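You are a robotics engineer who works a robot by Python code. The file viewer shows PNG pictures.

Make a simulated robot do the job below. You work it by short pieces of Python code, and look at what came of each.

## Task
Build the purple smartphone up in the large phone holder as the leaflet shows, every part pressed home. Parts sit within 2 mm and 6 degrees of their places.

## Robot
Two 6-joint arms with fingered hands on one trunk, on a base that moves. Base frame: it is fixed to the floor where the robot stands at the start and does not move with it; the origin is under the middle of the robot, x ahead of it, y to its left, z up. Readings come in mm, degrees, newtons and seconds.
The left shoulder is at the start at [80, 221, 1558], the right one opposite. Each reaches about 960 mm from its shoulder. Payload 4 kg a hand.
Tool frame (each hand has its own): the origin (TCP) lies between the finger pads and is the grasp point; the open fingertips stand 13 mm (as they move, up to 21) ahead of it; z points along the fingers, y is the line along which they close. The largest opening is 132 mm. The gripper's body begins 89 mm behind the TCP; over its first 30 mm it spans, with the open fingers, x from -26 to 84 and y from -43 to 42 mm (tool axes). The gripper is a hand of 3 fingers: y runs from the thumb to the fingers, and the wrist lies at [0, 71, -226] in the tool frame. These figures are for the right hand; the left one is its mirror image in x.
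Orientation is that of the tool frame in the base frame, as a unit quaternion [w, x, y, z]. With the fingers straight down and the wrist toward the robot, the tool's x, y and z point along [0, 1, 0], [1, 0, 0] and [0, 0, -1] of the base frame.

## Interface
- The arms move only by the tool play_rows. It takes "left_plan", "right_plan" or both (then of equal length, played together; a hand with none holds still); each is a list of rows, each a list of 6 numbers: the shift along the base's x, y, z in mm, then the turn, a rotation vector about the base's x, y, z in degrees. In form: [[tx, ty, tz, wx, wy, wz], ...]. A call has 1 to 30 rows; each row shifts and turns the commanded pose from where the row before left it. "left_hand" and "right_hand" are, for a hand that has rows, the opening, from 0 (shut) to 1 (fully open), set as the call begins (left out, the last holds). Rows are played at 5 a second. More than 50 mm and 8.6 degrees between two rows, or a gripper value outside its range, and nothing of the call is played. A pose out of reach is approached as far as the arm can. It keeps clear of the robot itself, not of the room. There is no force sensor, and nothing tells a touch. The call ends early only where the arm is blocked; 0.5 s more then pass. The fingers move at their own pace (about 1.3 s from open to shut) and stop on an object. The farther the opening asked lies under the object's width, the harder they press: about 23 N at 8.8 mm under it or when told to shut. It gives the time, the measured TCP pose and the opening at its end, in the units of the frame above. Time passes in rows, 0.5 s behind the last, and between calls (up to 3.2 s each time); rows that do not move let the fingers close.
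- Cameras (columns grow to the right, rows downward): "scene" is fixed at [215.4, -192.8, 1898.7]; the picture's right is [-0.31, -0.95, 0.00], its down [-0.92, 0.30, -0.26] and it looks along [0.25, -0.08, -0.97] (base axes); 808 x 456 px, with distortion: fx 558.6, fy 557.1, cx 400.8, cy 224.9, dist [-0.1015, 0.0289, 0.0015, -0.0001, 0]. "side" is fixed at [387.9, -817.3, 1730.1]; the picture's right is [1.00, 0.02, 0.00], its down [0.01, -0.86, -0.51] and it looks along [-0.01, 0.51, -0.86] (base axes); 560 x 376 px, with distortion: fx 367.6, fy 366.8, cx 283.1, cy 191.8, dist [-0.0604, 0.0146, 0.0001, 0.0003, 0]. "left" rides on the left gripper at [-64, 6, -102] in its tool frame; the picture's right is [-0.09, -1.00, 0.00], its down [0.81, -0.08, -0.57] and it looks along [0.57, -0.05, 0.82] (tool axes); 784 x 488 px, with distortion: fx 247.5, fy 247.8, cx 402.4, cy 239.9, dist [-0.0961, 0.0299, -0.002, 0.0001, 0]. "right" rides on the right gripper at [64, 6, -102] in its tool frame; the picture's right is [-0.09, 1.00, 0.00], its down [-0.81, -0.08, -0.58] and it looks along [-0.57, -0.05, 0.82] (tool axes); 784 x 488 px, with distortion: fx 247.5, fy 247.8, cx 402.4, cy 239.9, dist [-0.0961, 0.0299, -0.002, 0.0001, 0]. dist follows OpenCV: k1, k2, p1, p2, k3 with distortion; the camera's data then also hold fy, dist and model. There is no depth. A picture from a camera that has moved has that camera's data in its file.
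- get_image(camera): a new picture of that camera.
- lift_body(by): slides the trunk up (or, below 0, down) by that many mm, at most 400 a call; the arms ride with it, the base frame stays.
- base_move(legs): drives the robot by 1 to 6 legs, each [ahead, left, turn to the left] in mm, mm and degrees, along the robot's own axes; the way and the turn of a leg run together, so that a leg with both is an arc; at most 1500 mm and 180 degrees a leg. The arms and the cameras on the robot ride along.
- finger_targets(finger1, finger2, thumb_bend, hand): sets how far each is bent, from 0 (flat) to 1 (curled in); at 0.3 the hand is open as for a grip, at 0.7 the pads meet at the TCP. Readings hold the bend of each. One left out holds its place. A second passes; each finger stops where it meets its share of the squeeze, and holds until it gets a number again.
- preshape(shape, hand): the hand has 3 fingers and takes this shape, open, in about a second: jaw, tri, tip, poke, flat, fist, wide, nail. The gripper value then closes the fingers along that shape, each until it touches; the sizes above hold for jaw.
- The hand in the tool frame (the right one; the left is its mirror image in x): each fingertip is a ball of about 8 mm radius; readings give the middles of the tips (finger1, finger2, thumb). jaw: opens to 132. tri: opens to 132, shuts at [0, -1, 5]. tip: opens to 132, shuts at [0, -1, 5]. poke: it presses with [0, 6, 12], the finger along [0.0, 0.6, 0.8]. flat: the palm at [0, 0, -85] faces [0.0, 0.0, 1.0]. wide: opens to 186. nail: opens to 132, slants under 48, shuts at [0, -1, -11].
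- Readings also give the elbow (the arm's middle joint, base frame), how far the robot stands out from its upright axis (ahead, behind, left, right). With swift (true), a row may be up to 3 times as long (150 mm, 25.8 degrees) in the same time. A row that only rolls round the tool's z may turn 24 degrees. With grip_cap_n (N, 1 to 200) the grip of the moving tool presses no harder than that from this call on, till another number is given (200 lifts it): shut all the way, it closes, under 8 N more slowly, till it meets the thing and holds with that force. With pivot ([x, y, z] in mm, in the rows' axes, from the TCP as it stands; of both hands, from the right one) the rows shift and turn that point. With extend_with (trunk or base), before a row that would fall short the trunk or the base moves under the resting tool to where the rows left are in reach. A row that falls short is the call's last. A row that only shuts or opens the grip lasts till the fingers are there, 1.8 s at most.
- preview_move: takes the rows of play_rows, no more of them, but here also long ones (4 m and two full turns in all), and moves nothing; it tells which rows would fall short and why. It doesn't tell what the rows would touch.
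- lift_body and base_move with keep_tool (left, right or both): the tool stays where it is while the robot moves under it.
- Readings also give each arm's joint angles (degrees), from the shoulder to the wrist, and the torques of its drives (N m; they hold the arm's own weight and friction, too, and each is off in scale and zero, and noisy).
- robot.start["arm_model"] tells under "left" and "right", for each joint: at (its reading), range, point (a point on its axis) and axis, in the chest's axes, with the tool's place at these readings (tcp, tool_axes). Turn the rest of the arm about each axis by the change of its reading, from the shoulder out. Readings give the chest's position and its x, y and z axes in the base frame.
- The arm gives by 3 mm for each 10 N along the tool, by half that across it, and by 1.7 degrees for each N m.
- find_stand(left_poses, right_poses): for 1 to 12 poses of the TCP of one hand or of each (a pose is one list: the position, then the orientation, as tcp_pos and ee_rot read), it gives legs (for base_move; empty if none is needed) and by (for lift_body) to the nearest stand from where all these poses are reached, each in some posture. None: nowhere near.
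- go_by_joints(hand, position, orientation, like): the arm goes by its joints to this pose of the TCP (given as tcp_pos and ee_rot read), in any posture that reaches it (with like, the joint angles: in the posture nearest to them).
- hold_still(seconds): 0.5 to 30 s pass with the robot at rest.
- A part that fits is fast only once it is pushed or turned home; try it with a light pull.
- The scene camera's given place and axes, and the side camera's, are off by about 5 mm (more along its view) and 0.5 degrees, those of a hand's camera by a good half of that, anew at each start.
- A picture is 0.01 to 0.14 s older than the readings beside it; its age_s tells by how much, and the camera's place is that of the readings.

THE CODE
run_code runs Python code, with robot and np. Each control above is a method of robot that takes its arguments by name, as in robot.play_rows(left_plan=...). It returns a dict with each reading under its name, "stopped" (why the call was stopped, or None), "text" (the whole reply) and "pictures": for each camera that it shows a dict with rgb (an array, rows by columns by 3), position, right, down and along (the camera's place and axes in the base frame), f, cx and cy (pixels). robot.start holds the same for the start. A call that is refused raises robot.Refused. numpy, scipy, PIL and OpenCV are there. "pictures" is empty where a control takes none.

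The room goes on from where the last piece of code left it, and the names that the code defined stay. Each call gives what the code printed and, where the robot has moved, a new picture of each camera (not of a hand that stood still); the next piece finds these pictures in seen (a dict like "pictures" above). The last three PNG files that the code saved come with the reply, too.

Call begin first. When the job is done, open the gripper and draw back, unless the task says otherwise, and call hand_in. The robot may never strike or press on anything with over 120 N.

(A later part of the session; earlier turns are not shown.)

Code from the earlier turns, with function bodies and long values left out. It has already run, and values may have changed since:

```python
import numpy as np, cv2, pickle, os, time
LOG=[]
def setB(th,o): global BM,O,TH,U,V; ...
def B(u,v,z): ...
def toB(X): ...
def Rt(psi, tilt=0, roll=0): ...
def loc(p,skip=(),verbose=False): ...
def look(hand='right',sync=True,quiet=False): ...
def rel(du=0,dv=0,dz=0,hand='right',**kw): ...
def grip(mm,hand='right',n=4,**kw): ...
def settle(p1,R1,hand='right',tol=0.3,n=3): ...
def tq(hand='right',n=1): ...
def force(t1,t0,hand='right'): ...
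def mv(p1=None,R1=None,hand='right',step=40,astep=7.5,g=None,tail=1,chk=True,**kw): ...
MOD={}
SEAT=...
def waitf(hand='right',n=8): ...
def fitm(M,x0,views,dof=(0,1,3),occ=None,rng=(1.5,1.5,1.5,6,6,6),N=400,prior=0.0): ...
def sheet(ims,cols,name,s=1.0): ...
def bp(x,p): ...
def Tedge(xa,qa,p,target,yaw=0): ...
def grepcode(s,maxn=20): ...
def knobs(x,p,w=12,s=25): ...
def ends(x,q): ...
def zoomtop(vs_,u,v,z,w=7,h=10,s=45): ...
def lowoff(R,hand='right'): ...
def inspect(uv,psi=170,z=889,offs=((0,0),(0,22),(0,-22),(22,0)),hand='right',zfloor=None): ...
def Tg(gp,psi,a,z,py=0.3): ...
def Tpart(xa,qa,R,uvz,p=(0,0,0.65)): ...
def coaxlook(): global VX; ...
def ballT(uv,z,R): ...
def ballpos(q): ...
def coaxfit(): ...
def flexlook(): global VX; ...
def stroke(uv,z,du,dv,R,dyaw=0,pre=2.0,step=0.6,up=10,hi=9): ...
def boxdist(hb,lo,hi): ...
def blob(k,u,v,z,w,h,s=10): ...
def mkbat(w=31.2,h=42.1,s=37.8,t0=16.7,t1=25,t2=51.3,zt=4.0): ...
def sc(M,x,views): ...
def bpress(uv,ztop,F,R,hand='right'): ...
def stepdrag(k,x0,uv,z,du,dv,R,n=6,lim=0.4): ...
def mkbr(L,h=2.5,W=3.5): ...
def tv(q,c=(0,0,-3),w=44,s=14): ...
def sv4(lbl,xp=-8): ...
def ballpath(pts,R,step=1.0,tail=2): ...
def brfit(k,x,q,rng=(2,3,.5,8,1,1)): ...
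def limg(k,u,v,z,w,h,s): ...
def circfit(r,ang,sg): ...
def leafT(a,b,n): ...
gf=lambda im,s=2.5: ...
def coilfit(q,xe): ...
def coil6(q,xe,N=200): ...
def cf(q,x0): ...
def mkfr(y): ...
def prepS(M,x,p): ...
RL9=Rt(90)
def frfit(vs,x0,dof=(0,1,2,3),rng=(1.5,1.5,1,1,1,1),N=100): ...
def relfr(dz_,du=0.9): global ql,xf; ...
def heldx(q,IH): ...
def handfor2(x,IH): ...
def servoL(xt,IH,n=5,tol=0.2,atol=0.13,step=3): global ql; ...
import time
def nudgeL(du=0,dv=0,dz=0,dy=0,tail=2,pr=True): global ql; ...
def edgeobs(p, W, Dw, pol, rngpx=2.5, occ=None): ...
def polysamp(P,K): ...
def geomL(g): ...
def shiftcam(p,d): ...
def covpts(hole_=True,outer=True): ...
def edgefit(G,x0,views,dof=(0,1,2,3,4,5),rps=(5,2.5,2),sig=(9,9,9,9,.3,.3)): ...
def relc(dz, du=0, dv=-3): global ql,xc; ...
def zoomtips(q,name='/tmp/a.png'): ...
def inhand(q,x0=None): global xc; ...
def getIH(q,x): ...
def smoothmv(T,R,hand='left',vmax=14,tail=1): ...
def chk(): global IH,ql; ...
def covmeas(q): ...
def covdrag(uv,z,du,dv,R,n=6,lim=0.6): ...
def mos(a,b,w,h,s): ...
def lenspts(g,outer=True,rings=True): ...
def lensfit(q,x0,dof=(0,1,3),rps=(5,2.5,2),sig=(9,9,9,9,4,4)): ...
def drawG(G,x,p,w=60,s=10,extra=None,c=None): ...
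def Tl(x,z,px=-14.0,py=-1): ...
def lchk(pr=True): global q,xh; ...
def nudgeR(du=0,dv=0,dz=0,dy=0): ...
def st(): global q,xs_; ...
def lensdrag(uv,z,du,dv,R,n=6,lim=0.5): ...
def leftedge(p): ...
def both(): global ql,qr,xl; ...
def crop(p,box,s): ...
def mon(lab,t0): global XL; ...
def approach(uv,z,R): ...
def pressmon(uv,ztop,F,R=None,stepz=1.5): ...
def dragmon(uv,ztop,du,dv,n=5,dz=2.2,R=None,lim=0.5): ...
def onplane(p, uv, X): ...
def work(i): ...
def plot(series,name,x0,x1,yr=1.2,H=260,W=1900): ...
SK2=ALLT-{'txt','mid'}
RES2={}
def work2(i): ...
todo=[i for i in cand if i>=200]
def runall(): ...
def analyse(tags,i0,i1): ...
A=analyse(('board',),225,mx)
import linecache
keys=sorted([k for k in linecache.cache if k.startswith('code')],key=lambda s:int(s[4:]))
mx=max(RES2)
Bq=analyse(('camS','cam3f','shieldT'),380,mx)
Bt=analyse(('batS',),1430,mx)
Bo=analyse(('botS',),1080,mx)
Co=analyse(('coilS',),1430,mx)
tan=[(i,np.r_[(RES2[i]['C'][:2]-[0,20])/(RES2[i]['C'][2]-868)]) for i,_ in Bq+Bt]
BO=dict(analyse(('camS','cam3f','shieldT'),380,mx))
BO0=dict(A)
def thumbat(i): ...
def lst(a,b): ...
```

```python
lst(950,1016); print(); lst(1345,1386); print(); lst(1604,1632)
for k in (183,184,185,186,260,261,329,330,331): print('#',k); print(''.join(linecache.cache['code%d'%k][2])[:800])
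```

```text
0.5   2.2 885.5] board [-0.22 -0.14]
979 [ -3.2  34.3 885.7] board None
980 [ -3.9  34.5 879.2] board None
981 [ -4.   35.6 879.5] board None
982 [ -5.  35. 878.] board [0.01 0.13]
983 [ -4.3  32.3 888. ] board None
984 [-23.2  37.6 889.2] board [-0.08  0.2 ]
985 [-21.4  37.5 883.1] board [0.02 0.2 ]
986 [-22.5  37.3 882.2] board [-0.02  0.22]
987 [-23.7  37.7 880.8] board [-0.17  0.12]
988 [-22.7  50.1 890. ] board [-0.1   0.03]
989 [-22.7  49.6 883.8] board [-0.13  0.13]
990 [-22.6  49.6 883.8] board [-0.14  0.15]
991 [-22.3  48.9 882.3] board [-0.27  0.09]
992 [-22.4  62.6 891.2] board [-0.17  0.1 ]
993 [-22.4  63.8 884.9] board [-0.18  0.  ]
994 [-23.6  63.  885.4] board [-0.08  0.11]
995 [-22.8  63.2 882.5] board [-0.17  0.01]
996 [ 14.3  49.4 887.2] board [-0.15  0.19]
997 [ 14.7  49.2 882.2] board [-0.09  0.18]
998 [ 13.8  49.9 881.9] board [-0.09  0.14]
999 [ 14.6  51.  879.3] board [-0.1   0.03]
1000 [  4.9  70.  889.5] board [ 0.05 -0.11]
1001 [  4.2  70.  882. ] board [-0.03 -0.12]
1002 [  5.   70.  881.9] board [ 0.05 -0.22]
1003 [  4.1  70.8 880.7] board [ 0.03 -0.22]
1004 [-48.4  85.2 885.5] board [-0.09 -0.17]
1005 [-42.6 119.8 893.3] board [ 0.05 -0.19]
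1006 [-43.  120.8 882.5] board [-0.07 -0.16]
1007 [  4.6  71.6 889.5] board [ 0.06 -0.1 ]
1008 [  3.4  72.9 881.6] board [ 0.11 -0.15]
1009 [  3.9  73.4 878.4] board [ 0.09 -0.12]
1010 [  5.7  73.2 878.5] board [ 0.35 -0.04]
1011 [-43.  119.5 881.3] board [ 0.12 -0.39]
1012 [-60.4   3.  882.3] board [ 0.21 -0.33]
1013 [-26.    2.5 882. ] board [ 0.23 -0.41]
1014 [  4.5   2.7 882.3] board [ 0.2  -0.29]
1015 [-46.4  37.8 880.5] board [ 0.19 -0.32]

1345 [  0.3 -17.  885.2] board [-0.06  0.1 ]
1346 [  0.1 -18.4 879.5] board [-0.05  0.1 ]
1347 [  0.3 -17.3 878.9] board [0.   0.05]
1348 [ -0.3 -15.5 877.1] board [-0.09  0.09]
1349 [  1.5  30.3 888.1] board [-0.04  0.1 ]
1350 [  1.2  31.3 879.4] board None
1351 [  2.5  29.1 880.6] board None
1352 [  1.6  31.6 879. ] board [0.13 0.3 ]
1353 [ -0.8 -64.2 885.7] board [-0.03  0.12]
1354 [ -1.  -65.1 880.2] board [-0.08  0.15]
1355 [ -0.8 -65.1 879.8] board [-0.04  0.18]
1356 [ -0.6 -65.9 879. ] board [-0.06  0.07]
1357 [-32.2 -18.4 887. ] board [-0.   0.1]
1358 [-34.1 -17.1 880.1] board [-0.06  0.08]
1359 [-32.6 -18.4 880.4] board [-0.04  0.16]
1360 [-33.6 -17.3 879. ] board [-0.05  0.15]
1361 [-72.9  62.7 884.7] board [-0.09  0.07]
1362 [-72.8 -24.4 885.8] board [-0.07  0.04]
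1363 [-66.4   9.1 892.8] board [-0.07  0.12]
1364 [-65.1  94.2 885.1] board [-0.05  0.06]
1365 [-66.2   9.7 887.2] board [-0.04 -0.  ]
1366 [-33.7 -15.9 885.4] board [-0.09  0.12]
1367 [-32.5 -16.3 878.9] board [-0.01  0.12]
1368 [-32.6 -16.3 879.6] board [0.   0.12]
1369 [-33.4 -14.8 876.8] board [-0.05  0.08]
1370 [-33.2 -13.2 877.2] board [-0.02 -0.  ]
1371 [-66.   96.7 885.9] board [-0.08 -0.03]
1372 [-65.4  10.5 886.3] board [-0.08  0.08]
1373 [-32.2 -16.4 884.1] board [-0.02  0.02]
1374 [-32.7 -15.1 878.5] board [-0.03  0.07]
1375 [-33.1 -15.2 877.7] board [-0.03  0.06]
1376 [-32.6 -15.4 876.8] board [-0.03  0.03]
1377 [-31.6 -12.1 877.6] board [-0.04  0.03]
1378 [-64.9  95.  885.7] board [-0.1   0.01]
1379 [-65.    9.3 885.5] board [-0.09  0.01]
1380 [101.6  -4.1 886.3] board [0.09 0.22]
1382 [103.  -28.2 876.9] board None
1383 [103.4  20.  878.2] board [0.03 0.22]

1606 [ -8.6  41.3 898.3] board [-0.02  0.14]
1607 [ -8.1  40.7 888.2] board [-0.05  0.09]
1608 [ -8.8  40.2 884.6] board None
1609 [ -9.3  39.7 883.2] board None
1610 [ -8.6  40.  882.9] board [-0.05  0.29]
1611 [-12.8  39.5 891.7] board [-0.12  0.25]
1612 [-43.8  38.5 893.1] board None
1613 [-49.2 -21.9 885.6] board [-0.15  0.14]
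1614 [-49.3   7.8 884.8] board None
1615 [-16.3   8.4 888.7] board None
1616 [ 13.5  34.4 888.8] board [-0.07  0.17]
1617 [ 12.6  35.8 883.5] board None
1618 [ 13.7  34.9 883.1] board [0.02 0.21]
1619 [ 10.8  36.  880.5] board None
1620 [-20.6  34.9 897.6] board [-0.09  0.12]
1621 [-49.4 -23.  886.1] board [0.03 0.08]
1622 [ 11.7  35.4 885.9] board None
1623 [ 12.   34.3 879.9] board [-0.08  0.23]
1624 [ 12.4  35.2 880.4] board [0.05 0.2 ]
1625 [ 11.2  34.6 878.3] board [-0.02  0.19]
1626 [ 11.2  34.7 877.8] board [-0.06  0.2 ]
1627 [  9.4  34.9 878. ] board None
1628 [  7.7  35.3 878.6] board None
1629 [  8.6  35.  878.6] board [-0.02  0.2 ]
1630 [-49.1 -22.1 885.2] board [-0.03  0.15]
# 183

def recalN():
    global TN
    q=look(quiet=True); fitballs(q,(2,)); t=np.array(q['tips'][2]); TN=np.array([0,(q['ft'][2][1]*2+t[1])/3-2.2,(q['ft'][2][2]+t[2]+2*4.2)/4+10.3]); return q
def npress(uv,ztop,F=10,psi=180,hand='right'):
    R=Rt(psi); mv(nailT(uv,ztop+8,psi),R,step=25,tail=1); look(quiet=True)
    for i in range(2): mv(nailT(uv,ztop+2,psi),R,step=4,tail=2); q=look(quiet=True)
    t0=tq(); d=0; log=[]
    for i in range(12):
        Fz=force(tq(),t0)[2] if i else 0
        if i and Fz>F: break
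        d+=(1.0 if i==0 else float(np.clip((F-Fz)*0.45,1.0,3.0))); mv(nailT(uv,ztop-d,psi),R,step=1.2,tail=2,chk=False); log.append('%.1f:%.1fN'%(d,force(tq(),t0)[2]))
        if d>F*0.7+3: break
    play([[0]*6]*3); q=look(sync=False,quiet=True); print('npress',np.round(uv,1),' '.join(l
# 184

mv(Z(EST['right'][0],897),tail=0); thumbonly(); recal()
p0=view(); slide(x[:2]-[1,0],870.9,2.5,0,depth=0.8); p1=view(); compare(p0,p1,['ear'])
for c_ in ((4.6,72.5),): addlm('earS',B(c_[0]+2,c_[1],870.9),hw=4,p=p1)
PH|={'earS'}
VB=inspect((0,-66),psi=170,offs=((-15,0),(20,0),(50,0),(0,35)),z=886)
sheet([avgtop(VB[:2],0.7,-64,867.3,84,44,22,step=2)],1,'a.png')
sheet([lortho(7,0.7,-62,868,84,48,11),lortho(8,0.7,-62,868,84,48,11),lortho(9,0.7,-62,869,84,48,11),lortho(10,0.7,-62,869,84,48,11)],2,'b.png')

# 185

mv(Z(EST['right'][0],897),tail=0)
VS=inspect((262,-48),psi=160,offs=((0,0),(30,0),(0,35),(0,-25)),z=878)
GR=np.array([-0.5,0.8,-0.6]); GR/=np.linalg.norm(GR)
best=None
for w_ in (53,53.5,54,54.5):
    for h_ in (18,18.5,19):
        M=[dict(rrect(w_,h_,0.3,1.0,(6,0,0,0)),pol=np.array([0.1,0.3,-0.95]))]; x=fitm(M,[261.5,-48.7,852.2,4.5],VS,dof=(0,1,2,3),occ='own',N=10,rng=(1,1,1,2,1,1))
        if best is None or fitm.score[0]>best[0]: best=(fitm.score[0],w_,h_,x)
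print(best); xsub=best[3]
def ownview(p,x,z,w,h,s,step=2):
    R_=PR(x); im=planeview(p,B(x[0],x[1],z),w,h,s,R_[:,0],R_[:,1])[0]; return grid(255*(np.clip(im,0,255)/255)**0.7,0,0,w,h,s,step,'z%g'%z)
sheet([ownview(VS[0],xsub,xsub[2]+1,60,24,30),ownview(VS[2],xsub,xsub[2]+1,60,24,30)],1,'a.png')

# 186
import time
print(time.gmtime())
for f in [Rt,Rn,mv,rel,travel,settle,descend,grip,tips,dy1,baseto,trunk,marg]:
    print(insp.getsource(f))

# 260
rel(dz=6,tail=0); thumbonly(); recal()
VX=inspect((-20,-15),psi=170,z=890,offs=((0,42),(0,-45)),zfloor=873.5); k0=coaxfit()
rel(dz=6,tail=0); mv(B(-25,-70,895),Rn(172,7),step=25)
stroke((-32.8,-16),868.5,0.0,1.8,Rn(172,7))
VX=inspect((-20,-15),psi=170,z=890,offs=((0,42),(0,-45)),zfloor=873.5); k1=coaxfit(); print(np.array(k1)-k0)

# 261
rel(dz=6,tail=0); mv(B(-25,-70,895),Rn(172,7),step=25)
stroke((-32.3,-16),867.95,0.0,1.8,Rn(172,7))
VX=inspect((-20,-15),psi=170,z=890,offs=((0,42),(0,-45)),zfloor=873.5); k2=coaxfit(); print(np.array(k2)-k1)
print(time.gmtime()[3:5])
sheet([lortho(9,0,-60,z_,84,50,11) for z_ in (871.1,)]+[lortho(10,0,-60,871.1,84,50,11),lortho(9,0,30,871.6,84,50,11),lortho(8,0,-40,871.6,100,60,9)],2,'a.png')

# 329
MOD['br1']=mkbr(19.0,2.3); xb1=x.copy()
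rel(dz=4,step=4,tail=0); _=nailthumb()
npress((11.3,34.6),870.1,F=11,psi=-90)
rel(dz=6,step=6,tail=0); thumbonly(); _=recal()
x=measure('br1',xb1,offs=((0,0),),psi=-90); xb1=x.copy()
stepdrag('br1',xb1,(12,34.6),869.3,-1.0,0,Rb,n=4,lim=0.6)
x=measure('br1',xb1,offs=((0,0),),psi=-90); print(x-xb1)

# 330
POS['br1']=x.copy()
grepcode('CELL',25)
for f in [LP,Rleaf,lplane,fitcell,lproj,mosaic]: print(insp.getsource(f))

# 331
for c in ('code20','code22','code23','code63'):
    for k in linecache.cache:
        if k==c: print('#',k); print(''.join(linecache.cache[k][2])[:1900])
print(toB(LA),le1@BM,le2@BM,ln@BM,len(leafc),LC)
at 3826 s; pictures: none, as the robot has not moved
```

```python
LC2={}
def L2(i):
    if i not in LC2: LC2[i]=loc(LOG[i],SK2|{'postL','postR'})
    return LC2[i]
def track(k,ids,rel_=True):
    out=[]
    for i in ids:
        if i not in RES2 or not RES2[i] or RES2[i]['n']<5: continue
        if rel_ and i not in BO: continue
        p=L2(i); x0=np.r_[SEAT[k][:3],0,0,0]
        try: x=fitm(MOD[k],x0,[p],occ='own',rng=(.7,.7,.5,3,1,1),N=12)
        except Exception as e: continue
        if fitm.score[1]<25: continue
        d=x[:2]-x0[:2]-(BO[i] if rel_ else 0); t=(RES2[i]['C'][:2]-x0[:2])/(RES2[i]['C'][2]-870)
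        out.append((i,np.round(d,2),round(x[3],1),np.round(t,1),fitm.score))
    return out
ids=[758,759,767,768,796,797,812,813,825,836,837,845,846,1012,1013,1014,1015,1292,1299,1306,1313,1320,1361,1364,1371,1378,1613,1621,1630,1692,1716,1717,1718]
t1=time.time(); TR={}
for k in ('cam3','cam2','cam1','shield','fcam'):
    TR[k]=track(k,ids); print(k); print('\n'.join('   %d %s %s t%s %s'%r for r in TR[k]))
print(time.time()-t1)
```

```text
cam3
   758 [-0.59 -0.06] 0.4 t[0.8 0. ] (0.59, 91)
   759 [ 0.1 -0. ] -0.5 t[0.4 0.2] (0.77, 112)
   767 [ 0.07 -0.  ] -0.7 t[0.4 0.2] (0.79, 112)
   768 [-0.21 -0.02] -0.5 t[0.6 0.4] (0.71, 112)
   796 [-0.07  0.25] -2.2 t[0.5 0.3] (0.65, 112)
   797 [-0.29  0.05] -0.5 t[0.6 0.4] (0.76, 57)
   812 [-0.31  0.21] -2.1 t[0.6 0.4] (0.7, 112)
   813 [-0.23  0.09] -1.2 t[0.5 0.3] (0.72, 112)
   825 [-0.05  0.18] -1.5 t[0.5 0.2] (0.77, 112)
   836 [0.01 0.11] -1.4 t[0.5 0.2] (0.78, 112)
   837 [-0.   0.1] -1.1 t[0.4 0.2] (0.8, 112)
   845 [0.04 0.12] -0.9 t[0.4 0.2] (0.77, 112)
   846 [-0.02  0.19] -2.1 t[0.5 0.4] (0.7, 112)
   1012 [0.09 0.31] -0.9 t[ 0.1 -0.9] (0.65, 93)
   1013 [-0.02  0.36] 0.2 t[ 0.4 -0.9] (0.65, 112)
   1015 [-0.05  0.03] 0.4 t[ 0.2 -0.6] (0.69, 112)
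   1292 [ 0.14 -0.16] 0.6 t[ 0.2 -0.1] (0.91, 78)
   1299 [ 0.14 -0.16] 0.5 t[ 0.2 -0.1] (0.91, 78)
   1306 [ 0.15 -0.12] 0.4 t[ 0.2 -0.1] (0.91, 78)
   1313 [ 0.06 -0.15] 0.5 t[ 0.2 -0.1] (0.9, 89)
   1320 [ 0.06 -0.15] 0.5 t[ 0.2 -0.1] (0.89, 89)
   1361 [ 0.07 -0.3 ] 0.4 t[ 0.1 -0.1] (0.84, 84)
   1364 [ 0.05 -0.27] 0.1 t[ 0.1 -0.1] (0.82, 84)
   1371 [ 0.06 -0.23] 0.4 t[ 0.1 -0.1] (0.83, 84)
   1378 [ 0.05 -0.24] 0.4 t[ 0.1 -0.1] (0.88, 78)
   1613 [-0.02 -0.07] -0.3 t[0.3 0. ] (0.79, 97)
   1621 [-0.01 -0.05] -0.2 t[0.3 0. ] (0.79, 97)
   1630 [-0.03 -0.02] -0.4 t[0.3 0. ] (0.8, 97)
   1716 [0.   0.09] -2.2 t[0.1 0.2] (0.83, 99)
   1718 [-0.05 -0.04] -0.2 t[ 0. -0.] (0.83, 84)
cam2
   758 [-0.28  0.27] 0.2 t[ 0.8 -0.1] (0.77, 122)
   759 [-0.11 -0.28] 0.4 t[0.4 0.1] (0.91, 122)
   767 [-0.16 -0.3 ] 0.5 t[0.4 0.1] (0.91, 122)
   768 [-0.16 -0.17] -0.3 t[0.6 0.3] (0.92, 140)
   796 [0.06 0.01] 0.3 t[0.5 0.2] (0.79, 103)
   797 [-0.08  0.11] -1.3 t[0.6 0.3] (0.62, 32)
   812 [-0.12  0.01] -1.0 t[0.6 0.3] (0.91, 140)
   813 [-0.1   0.03] -1.3 t[0.5 0.2] (0.93, 140)
   825 [-0.08 -0.12] -0.3 t[0.5 0.1] (0.9, 122)
   836 [-0.03 -0.12] -0.8 t[0.5 0.2] (0.9, 122)
   837 [-0.07 -0.11] -0.5 t[0.4 0.1] (0.9, 122)
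   845 [-0.05 -0.15] -0.3 t[0.4 0.1] (0.9, 122)
   846 [-0.1  -0.05] -0.6 t[0.5 0.3] (0.91, 140)
   1012 [-0.09  0.08] 0.3 t[ 0.1 -1. ] (0.72, 118)
   1013 [-0.15  0.05] 0.9 t[ 0.4 -1. ] (0.77, 140)
   1015 [-0.03  0.1 ] -0.1 t[ 0.2 -0.7] (0.8, 140)
   1292 [-0.16  0.11] -0.6 t[ 0.2 -0.2] (0.88, 78)
   1299 [-0.17  0.1 ] 0.3 t[ 0.2 -0.2] (0.89, 73)
   1306 [-0.15  0.13] -0.8 t[ 0.2 -0.2] (0.87, 81)
   1313 [-0.12  0.1 ] -0.7 t[ 0.2 -0.2] (0.87, 96)
   1320 [-0.11  0.1 ] -0.4 t[ 0.2 -0.2] (0.86, 87)
   1361 [ 0.1  -0.01] -0.0 t[ 0.1 -0.2] (0.85, 118)
   1364 [-0.01 -0.01] 0.5 t[ 0.1 -0.2] (0.79, 118)
   1371 [0.14 0.04] 0.2 t[ 0.1 -0.2] (0.8, 118)
   1378 [-0.14  0.02] 0.2 t[ 0.1 -0.2] (0.8, 118)
   1613 [-0.13  0.13] -1.3 t[ 0.3 -0.1] (0.84, 122)
   1621 [-0.15  0.24] -1.4 t[ 0.3 -0.1] (0.86, 122)
   1630 [-0.1   0.17] -1.5 t[ 0.3 -0.1] (0.85, 122)
   1716 [ 0.09 -0.29] 0.7 t[0.1 0.1] (0.79, 100)
   1718 [0.09 0.13] -1.1 t[ 0.  -0.1] (0.76, 100)
cam1
   758 [-0.03  0.01] 0.0 t[ 0.8 -0.2] (0.86, 154)
   759 [-0.04 -0.28] 1.1 t[0.4 0. ] (0.83, 154)
   767 [-0.01 -0.32] 0.7 t[0.4 0. ] (0.82, 154)
   768 [-0.02 -0.27] 0.4 t[0.6 0.1] (0.92, 154)
   796 [ 0.18 -0.2 ] 0.2 t[0.5 0.1] (0.85, 150)
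   812 [ 0.16 -0.07] -0.3 t[0.6 0.1] (0.91, 154)
   813 [ 0.16 -0.1 ] -0.6 t[0.5 0.1] (0.91, 154)
   825 [ 0.16 -0.17] 0.7 t[0.5 0. ] (0.82, 154)
   836 [ 0.22 -0.23] 0.7 t[0.5 0. ] (0.83, 154)
   837 [ 0.17 -0.13] 0.1 t[0.4 0. ] (0.81, 154)
   845 [ 0.14 -0.1 ] 0.3 t[0.4 0. ] (0.81, 154)
   846 [ 0.12 -0.15] -0.2 t[0.5 0.1] (0.92, 154)
   1012 [-0.07 -0.28] 0.9 t[ 0.1 -1.1] (0.85, 154)
   1013 [-0.09 -0.24] 0.5 t[ 0.4 -1.1] (0.81, 172)
   1014 [ 0.18 -0.27] 2.5 t[ 0.7 -1.1] (0.7, 66)
   1015 [-0.07 -0.18] -0.4 t[ 0.2 -0.8] (0.88, 172)
   1361 [-0.2 -0.1] -0.5 t[ 0.1 -0.3] (0.92, 154)
   1364 [-0.19 -0.06] -0.4 t[ 0.1 -0.3] (0.89, 154)
   1371 [-0.16 -0.04] 0.1 t[ 0.1 -0.3] (0.88, 154)
   1378 [-0.19 -0.07] -0.2 t[ 0.1 -0.3] (0.89, 154)
   1613 [-0.1  -0.15] 0.4 t[ 0.3 -0.2] (0.89, 105)
   1621 [-0.12 -0.2 ] 0.6 t[ 0.3 -0.2] (0.92, 109)
   1630 [-0.13 -0.2 ] 1.4 t[ 0.3 -0.2] (0.9, 91)
   1716 [-0.14 -0.37] 2.4 t[0.1 0. ] (0.73, 136)
   1718 [-0.47 -0.2 ] -0.6 t[ 0.  -0.2] (0.95, 39)
shield
   758 [ 0.09 -0.15] -1.6 t[ 0.5 -0.1] (0.76, 64)
   759 [ 0.06 -0.24] -1.0 t[0.1 0.1] (1.11, 64)
   767 [ 0.02 -0.27] -1.1 t[0.1 0.1] (1.12, 64)
   768 [ 0.05 -0.28] -1.0 t[0.3 0.3] (1.08, 64)
   796 [ 0.1  -0.57] -1.9 t[0.2 0.2] (1.16, 64)
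   797 [ 0.1  -0.55] -2.0 t[0.3 0.3] (1.11, 64)
   812 [ 0.05 -0.52] -1.8 t[0.3 0.3] (1.06, 64)
   813 [ 0.04 -0.53] -1.7 t[0.3 0.2] (1.05, 64)
   825 [ 0.09 -0.53] -1.8 t[0.2 0.1] (1.12, 64)
   836 [ 0.08 -0.57] -1.8 t[0.1 0.1] (1.14, 64)
   837 [ 0.07 -0.54] -1.8 t[0.1 0.1] (1.1, 64)
   845 [ 0.06 -0.46] -1.6 t[0.1 0.1] (1.11, 64)
   846 [ 0.05 -0.46] -1.4 t[0.2 0.3] (1.06, 64)
   1012 [ 0.08 -0.2 ] -1.1 t[-0.2 -1. ] (1.06, 64)
   1013 [-0.01 -0.16] -1.1 t[ 0.1 -1. ] (0.87, 64)
   1014 [ 0.05 -0.23] -1.0 t[ 0.4 -1. ] (0.74, 64)
   1015 [ 0.05 -0.25] -1.4 t[-0.1 -0.7] (1.09, 64)
   1292 [ 0.09 -0.08] -1.2 t[-0.1 -0.2] (1.2, 32)
   1299 [ 0.08 -0.09] -1.0 t[-0.1 -0.2] (1.22, 32)
   1306 [ 0.11 -0.11] -1.0 t[-0.1 -0.2] (1.22, 32)
   1313 [ 0.05 -0.08] -1.1 t[-0.1 -0.2] (1.22, 32)
   1320 [ 0.13 -0.09] -1.0 t[-0.1 -0.2] (1.21, 32)
   1361 [ 0.11 -0.2 ] -1.1 t[-0.2 -0.2] (1.22, 48)
   1364 [ 0.12 -0.19] -1.2 t[-0.2 -0.2] (1.24, 53)
   1371 [ 0.09 -0.13] -1.1 t[-0.2 -0.2] (1.23, 48)
   1378 [ 0.06 -0.15] -1.4 t[-0.2 -0.2] (1.23, 53)
   1613 [ 0.1  -0.17] -1.0 t[-0.  -0.1] (1.16, 64)
   1621 [ 0.1  -0.15] -1.0 t[-0.  -0.1] (1.16, 64)
   1630 [ 0.1  -0.15] -1.1 t[-0.  -0.1] (1.16, 64)
   1716 [ 0.12 -0.21] -1.1 t[-0.2  0.1] (1.14, 64)
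   1718 [ 0.1 -0.2] -1.2 t[-0.3 -0.1] (1.23, 64)
fcam
   758 [-0.14  0.12] 12.6 t[ 0.4 -0.2] (0.46, 99)
   759 [-0.14 -0.03] 11.7 t[ 0.1 -0. ] (0.48, 66)
   767 [-0.23 -0.13] 12.0 t[ 0.1 -0. ] (0.47, 66)
   768 [-0.26 -0.14] 10.7 t[0.2 0.1] (0.53, 80)
   796 [ 0.13 -0.55] 10.4 t[0.1 0. ] (0.5, 66)
   797 [ 0.03 -0.5 ] 10.7 t[0.2 0.1] (0.5, 80)
   812 [-2.66 -0.74] 0.2 t[0.2 0.1] (0.58, 88)
   813 [-2.59 -0.78] 0.1 t[0.2 0.1] (0.62, 88)
   825 [-0.25 -0.38] 1.1 t[ 0.1 -0. ] (0.49, 66)
   836 [-0.26 -0.46] 1.1 t[ 0.1 -0. ] (0.5, 66)
   837 [-0.33 -0.29] 1.0 t[ 0.1 -0. ] (0.46, 66)
   845 [-0.33 -0.24] 1.2 t[ 0.1 -0. ] (0.5, 66)
   846 [-0.08 -0.6 ] -0.5 t[0.2 0.1] (0.56, 74)
   1012 [ 0.08 -0.22] -2.1 t[-0.3 -1.2] (0.44, 99)
   1013 [-0.19 -0.28] -1.5 t[ 0.  -1.2] (0.44, 85)
   1014 [-0.13 -0.35] -0.8 t[ 0.3 -1.2] (0.44, 99)
   1015 [-0.05 -0.4 ] -1.5 t[-0.1 -0.9] (0.48, 85)
   1361 [ 0.3  -0.01] -2.5 t[-0.3 -0.4] (0.52, 49)
   1364 [0.36 0.05] -2.6 t[-0.3 -0.4] (0.53, 61)
   1371 [0.33 0.02] -2.7 t[-0.3 -0.4] (0.52, 51)
   1378 [0.25 0.07] -2.1 t[-0.3 -0.4] (0.52, 61)
   1613 [-0.19  0.06] -0.1 t[-0.1 -0.2] (0.87, 26)
   1716 [0.16 0.04] -2.0 t[-0.3 -0. ] (0.53, 80)
43.63100218772888
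at 3826 s; pictures: none, as the robot has not moved
```

```python
rel(0,0,8,step=8); mv(B(165,-10,905),Rt(-90),step=30,tail=2); qr=look(quiet=True)
T=B(0.4,-2.4,873.2)
mv(T+[0,0,32],RL9,'left',step=30,tail=2); ql=look('left'); grip(84,'left',n=4,grip_cap_n=2.5)
mv(T+[0,0,9],RL9,'left',step=8,tail=2); ql=look('left',quiet=True)
q=settle(T,RL9,'left',tol=0.45)
xl=np.array([-22.3,54.8,872.4,-0.3,0,0]); t0L=tq('left'); both()
grip(0,'left',n=10,grip_cap_n=2.5); waitf('left'); t0L=tq('left'); both(); z0=xl[2]; up=0
for i in range(3):
    rel(0,0,0.8,'left',step=0.4,tail=2); up+=0.8; both()
    if xl[2]>z0+0.5: print('RISES'); break
    if force(tq('left'),t0L,'left')[2]<-2.6: break
rel(0,0,-up,'left',step=0.6,tail=2); both()
grip(86,'left',n=8); waitf('left'); both()
rel(0,8,36,'left',step=8,tail=2); ql=look('left'); print(np.round(edgefit(covpts(False),[0.5,-0.2,872.35,0,0,0],[ql],dof=(0,1,3)),2),leftedge(ql),np.round(lensfit(ql,[-22.3,54.7,873.05,0,0,0]),2))
```

```text
look l 2137 T [  1.53  -2.37 906.13] dev [1.13 0.03 0.93] rot [-0.12  0.22 -0.12] n 8 sz 0.12
settle l 2140 T [  0.53  -2.41 873.16] err [ 0.13 -0.01 -0.04] rot [-0.18  0.11 -0.16] n 7 it 1
T [  0.53  -2.41 873.16] 7 gap 84.2 lens [-22.57  54.85 872.36  -0.46] (175, 0.81) F [0. 0. 0.]
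jaw 72.0 [[-11.8, 44.2, 6.0], [12.3, 44.5, 6.0], [0.6, -45.1, 3.7]] [0.48, 0.48, 0.49]
T [  0.62  -2.38 873.21] 8 gap 72.0 lens [-22.68  54.88 872.41  -0.52] (175, 0.79) F [0. 0. 0.]
T [  0.51  -1.77 873.38] 8 gap 72.0 lens [-22.58  55.34 872.62  -0.54] (171, 0.77) F [ 0.9 -0.8 -1.4]
T [  0.3   -1.89 874.42] 7 gap 72.0 lens [-22.65  55.24 873.87  -0.44] (166, 0.81) F [ 0.9  0.  -1.7]
RISES
T [  0.2   -1.62 873.35] 7 gap 72.0 lens [-22.65  55.3  872.78  -0.54] (169, 0.77) F [ 0.9 -0.9 -0. ]
jaw 85.6 [[-12.0, 50.4, 4.4], [12.1, 51.1, 5.1], [-0.7, -52.0, 3.5]] [0.44, 0.44, 0.44]
T [ -0.18  -1.59 873.11] 7 gap 85.6 lens [-22.6   55.3  872.35  -0.51] (173, 0.82) F [-0.2  0.  -0.9]
look l 2153 T [  0.33   6.58 908.45] dev [-0.2   0.99 -0.71] rot [ 0.05 -0.03  0.04] n 12 sz 0.11
[  0.08   0.27 872.35  -0.24   0.     0.  ] (array([ 0.18, -0.33]), (28, 0.4)) [-22.49  55.3  873.05  -0.62   0.     0.  ]
at 3844 s; pictures: scene, right, left, side
```

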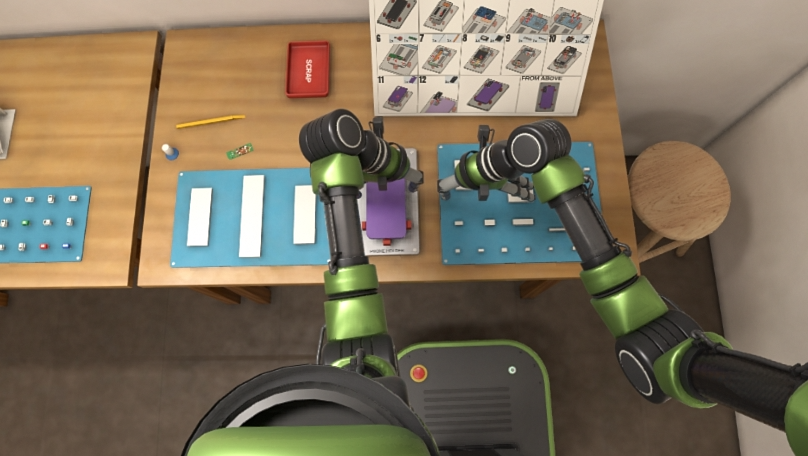

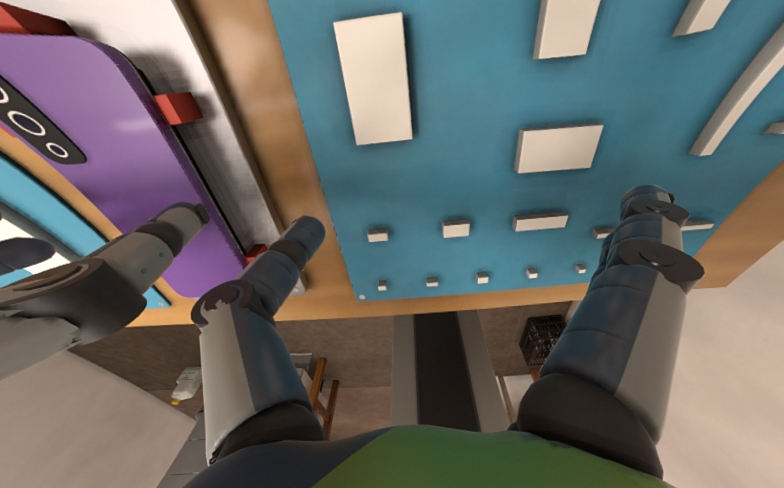

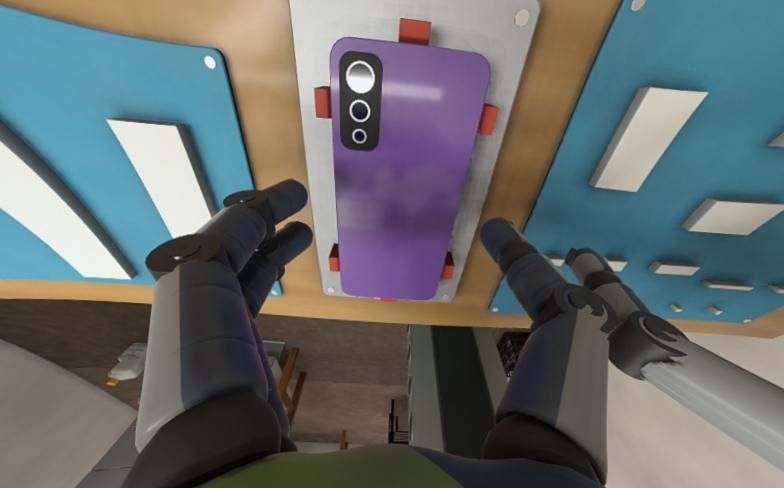

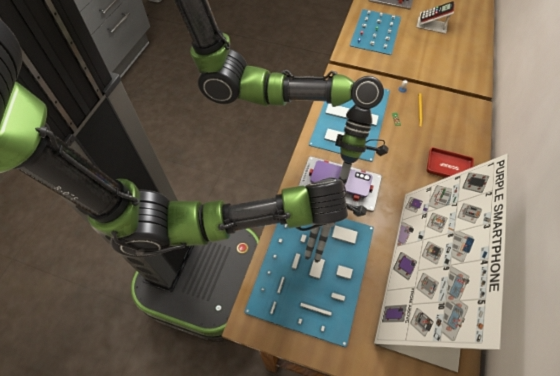

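```python
rs=[p for p in LOG[-16:] if p['cam']=='right']
print([p['id'] for p in rs])
sheet([crop(p,(70,20,230,220),6) for p in (rs[1],rs[3])],2,'/tmp/a.png')
sheet([crop(p,(150,100,290,300),6) for p in (rs[1],rs[3])],2,'/tmp/b.png')
```

```text
[2142, 2144, 2146, 2148, 2150, 2152]
at 3844 s; pictures: a.png, b.png
```

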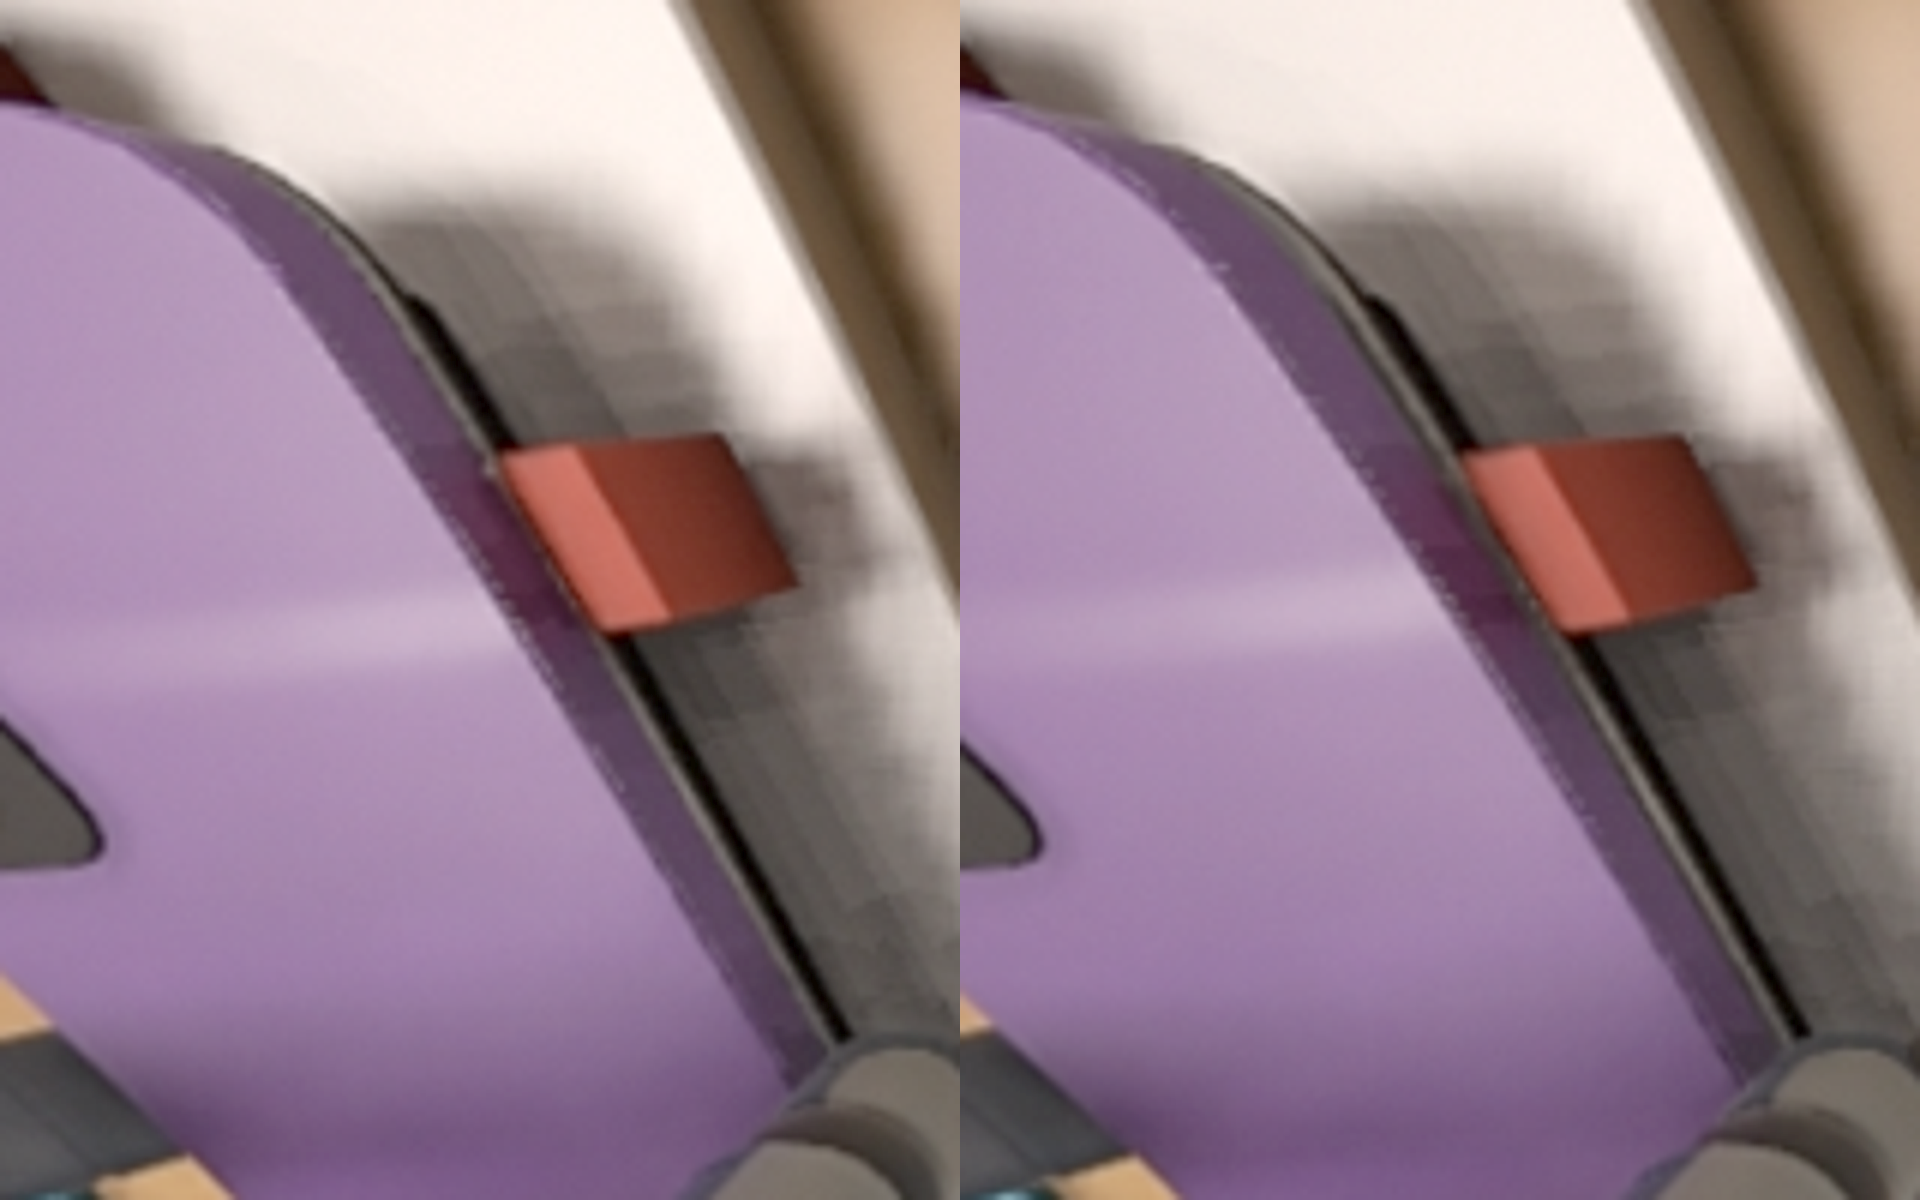

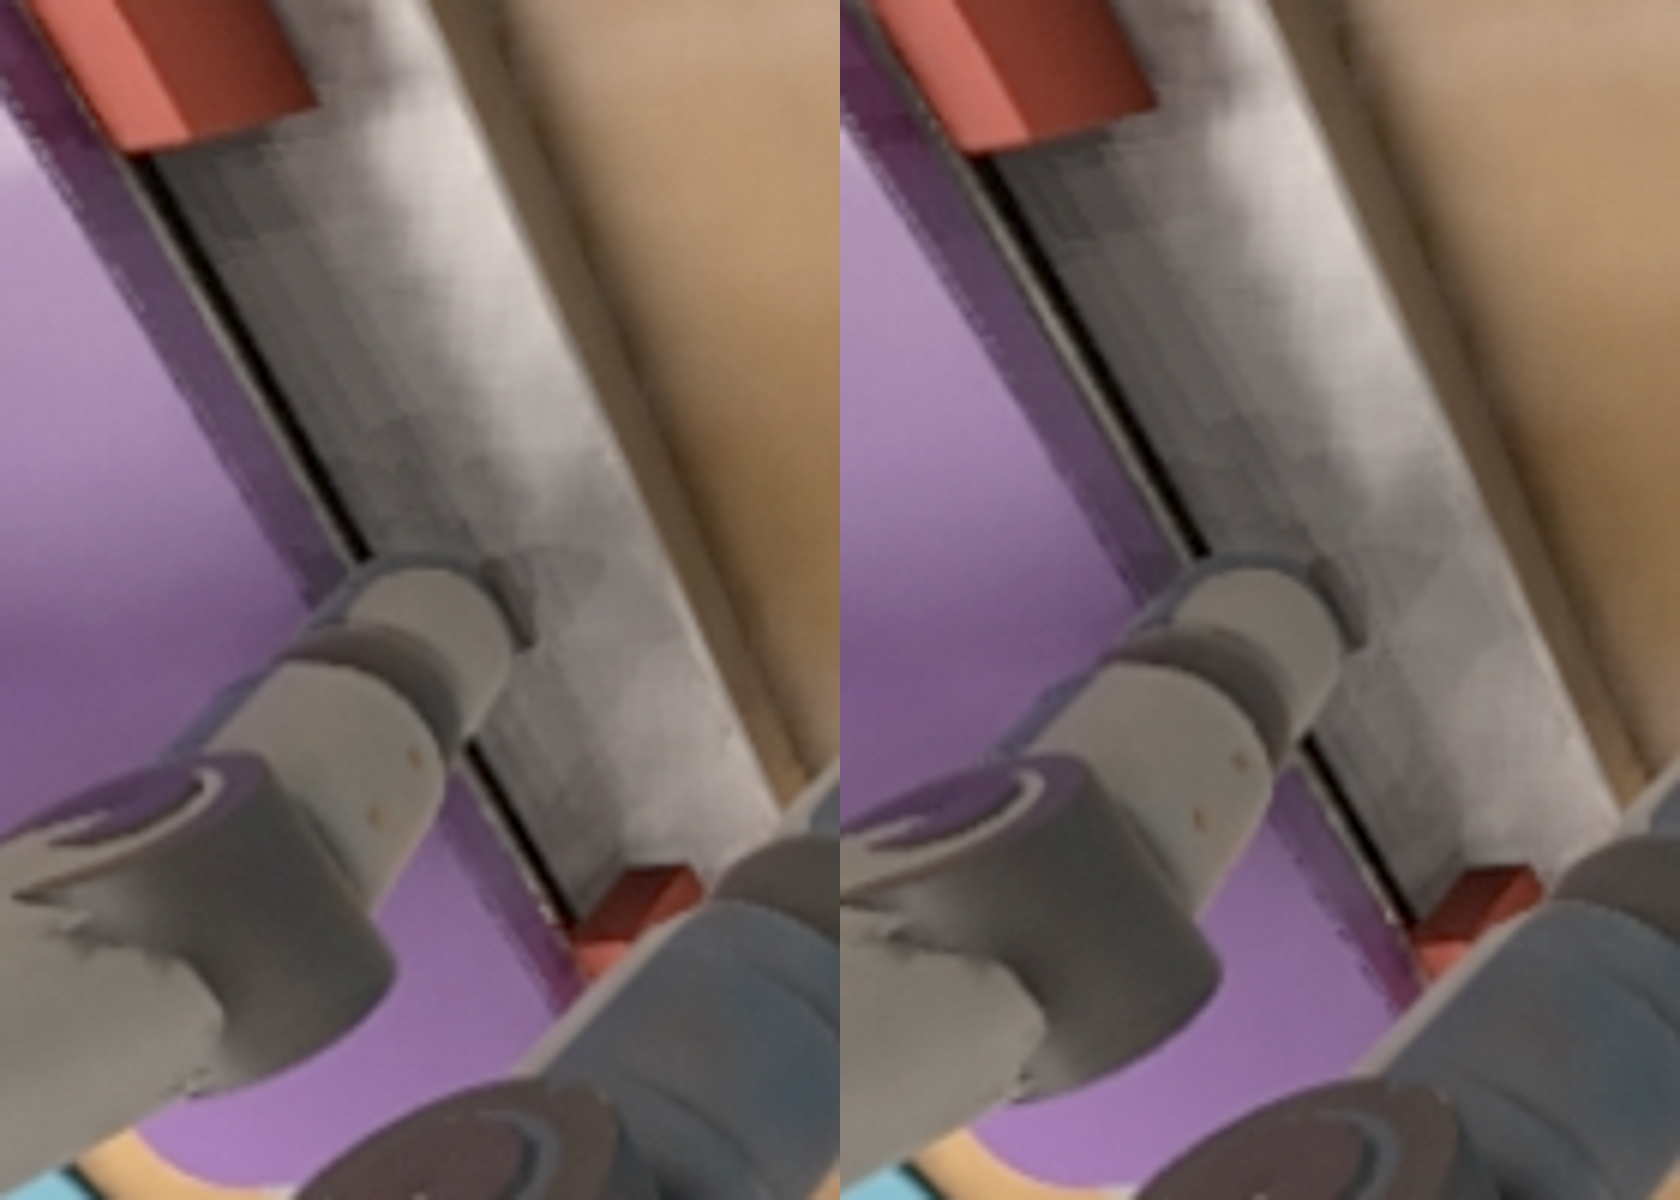

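```python
mv(B(-198,10,915),RL9,'left',step=30); ql=look('left',quiet=True)
XL=np.array([-22.3,55.3,873.05,-0.5,0,0])
pressmon((0.5,0),873.1,14)
```

```text
pre  2158 ball [  1.44  -0.68 875.13] F [0. 0. 0.] lens [-22.33  55.5   -0.68] 109 edge [-0.23 -0.41] 3
load 2159 ball [  1.15  -0.52 873.54] F [0.5 0.1 1.1] lens [-22.47  55.43  -0.59] 109 edge [-0.29 -0.3 ] 3
load 2160 ball [  1.46  -0.68 873.47] F [ 0.8 -0.5  3.9] lens [-22.3   55.24  -0.62] 109 edge [-0.17 -0.31] 2
load 2161 ball [  1.37  -0.34 873.22] F [ 0.9 -1.1  5.6] lens [-22.23  55.54  -0.66] 109 edge [-0.18 -0.42] 4
load 2162 ball [  1.3   -0.34 873.08] F [ 0.9 -1.4  7.3] lens [-22.23  55.52  -0.55] 109 edge [-0.04 -0.28] 4
load 2163 ball [  1.07  -0.51 872.98] F [ 1.5 -2.5 10.6] lens [-22.28  55.32  -0.57] 109 edge [-0.15 -0.32] 3
load 2164 ball [  0.83  -0.29 873.  ] F [ 1.5 -3.2 12.1] lens [-22.24  55.53  -0.66] 109 edge [-0.17 -0.37] 4
load 2165 ball [  0.81  -0.44 872.83] F [ 2.3 -3.6 15.2] lens [-22.03  55.36  -0.71] 109 edge [-0.05 -0.44] 2
hold 2166 ball [  0.84  -0.42 872.83] F [ 2.  -3.5 14.5] lens [-22.32  55.38  -0.56] 109 edge [-0.15 -0.28] 2
half 2167 ball [  1.34  -0.42 872.98] F [-0.1 -1.2  4.5] lens [-22.41  55.33  -0.62] 109 edge [-0.3 -0.4] 2
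off  2168 ball [  1.14  -0.41 876.54] F [-0.7  0.5 -0.5] lens [-22.27  55.33  -0.71] 109 edge [-0.2  -0.43] 4
at 3858 s; pictures: scene, right, left, side
```

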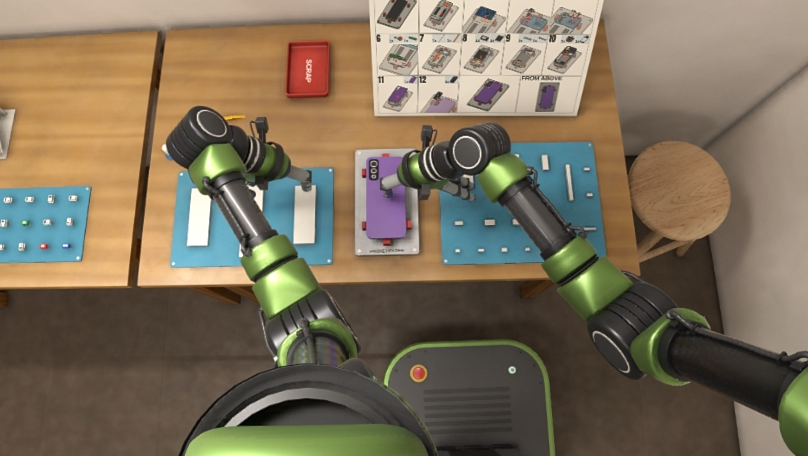

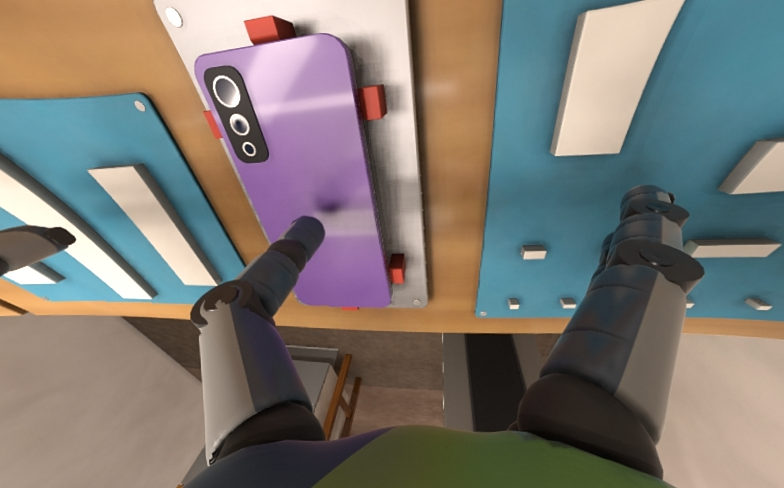

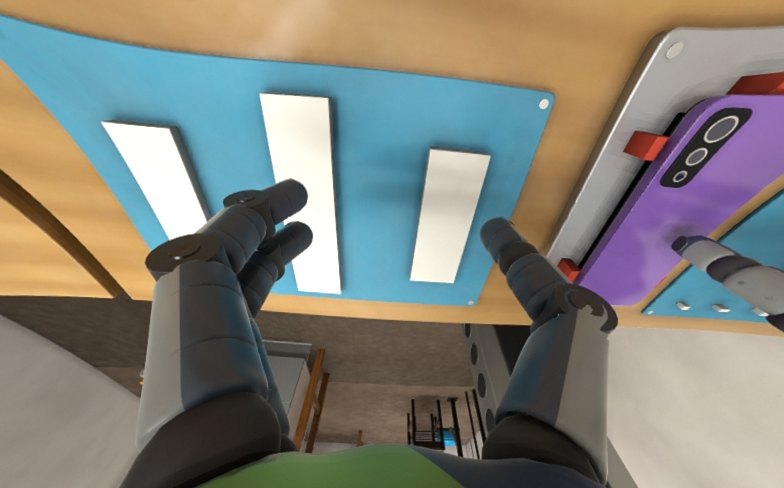

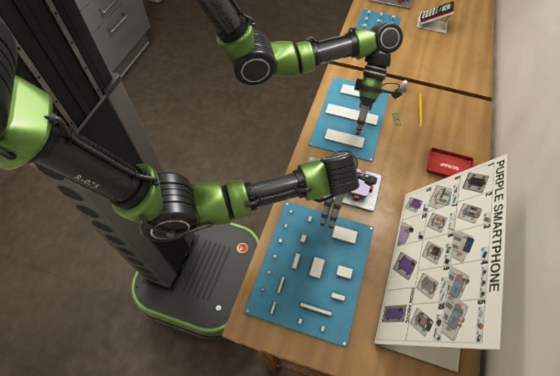

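```python
ok=dragmon((-4,14),873.1,0.2,-0.7,n=4,dz=1.8,lim=1.2)
```

```text
pre  2172 ball [ -4.24  13.52 875.14] F [0. 0. 0.] lens [-22.27  55.4   -0.59] 109 edge [-0.13 -0.44] 4
down 2173 ball [ -4.3   13.45 873.26] F [ 1.  -1.1  4.3] lens [-22.27  55.34  -0.53] 109 edge [-0.12 -0.42] 4
drag 2174 ball [ -4.34  13.5  873.3 ] F [ 0.2 -0.9  3.6] lens [-22.31  55.37  -0.5 ] 109 edge [-0.16 -0.42] 5
drag 2175 ball [ -3.54  13.29 873.26] F [-0.6  0.5  3.2] lens [-22.27  55.22  -0.51] 109 edge [-0.1  -0.39] 5
drag 2176 ball [ -3.67  12.9  873.09] F [-0.2  1.6  3.6] lens [-22.25  55.21  -0.49] 109 edge [-0.07 -0.31] 5
drag 2177 ball [ -3.68  12.74 873.14] F [-0.4  1.8  3.3] lens [-22.27  55.17  -0.49] 109 edge [-0.09 -0.3 ] 5
at 3866 s; pictures: scene, right, side
```

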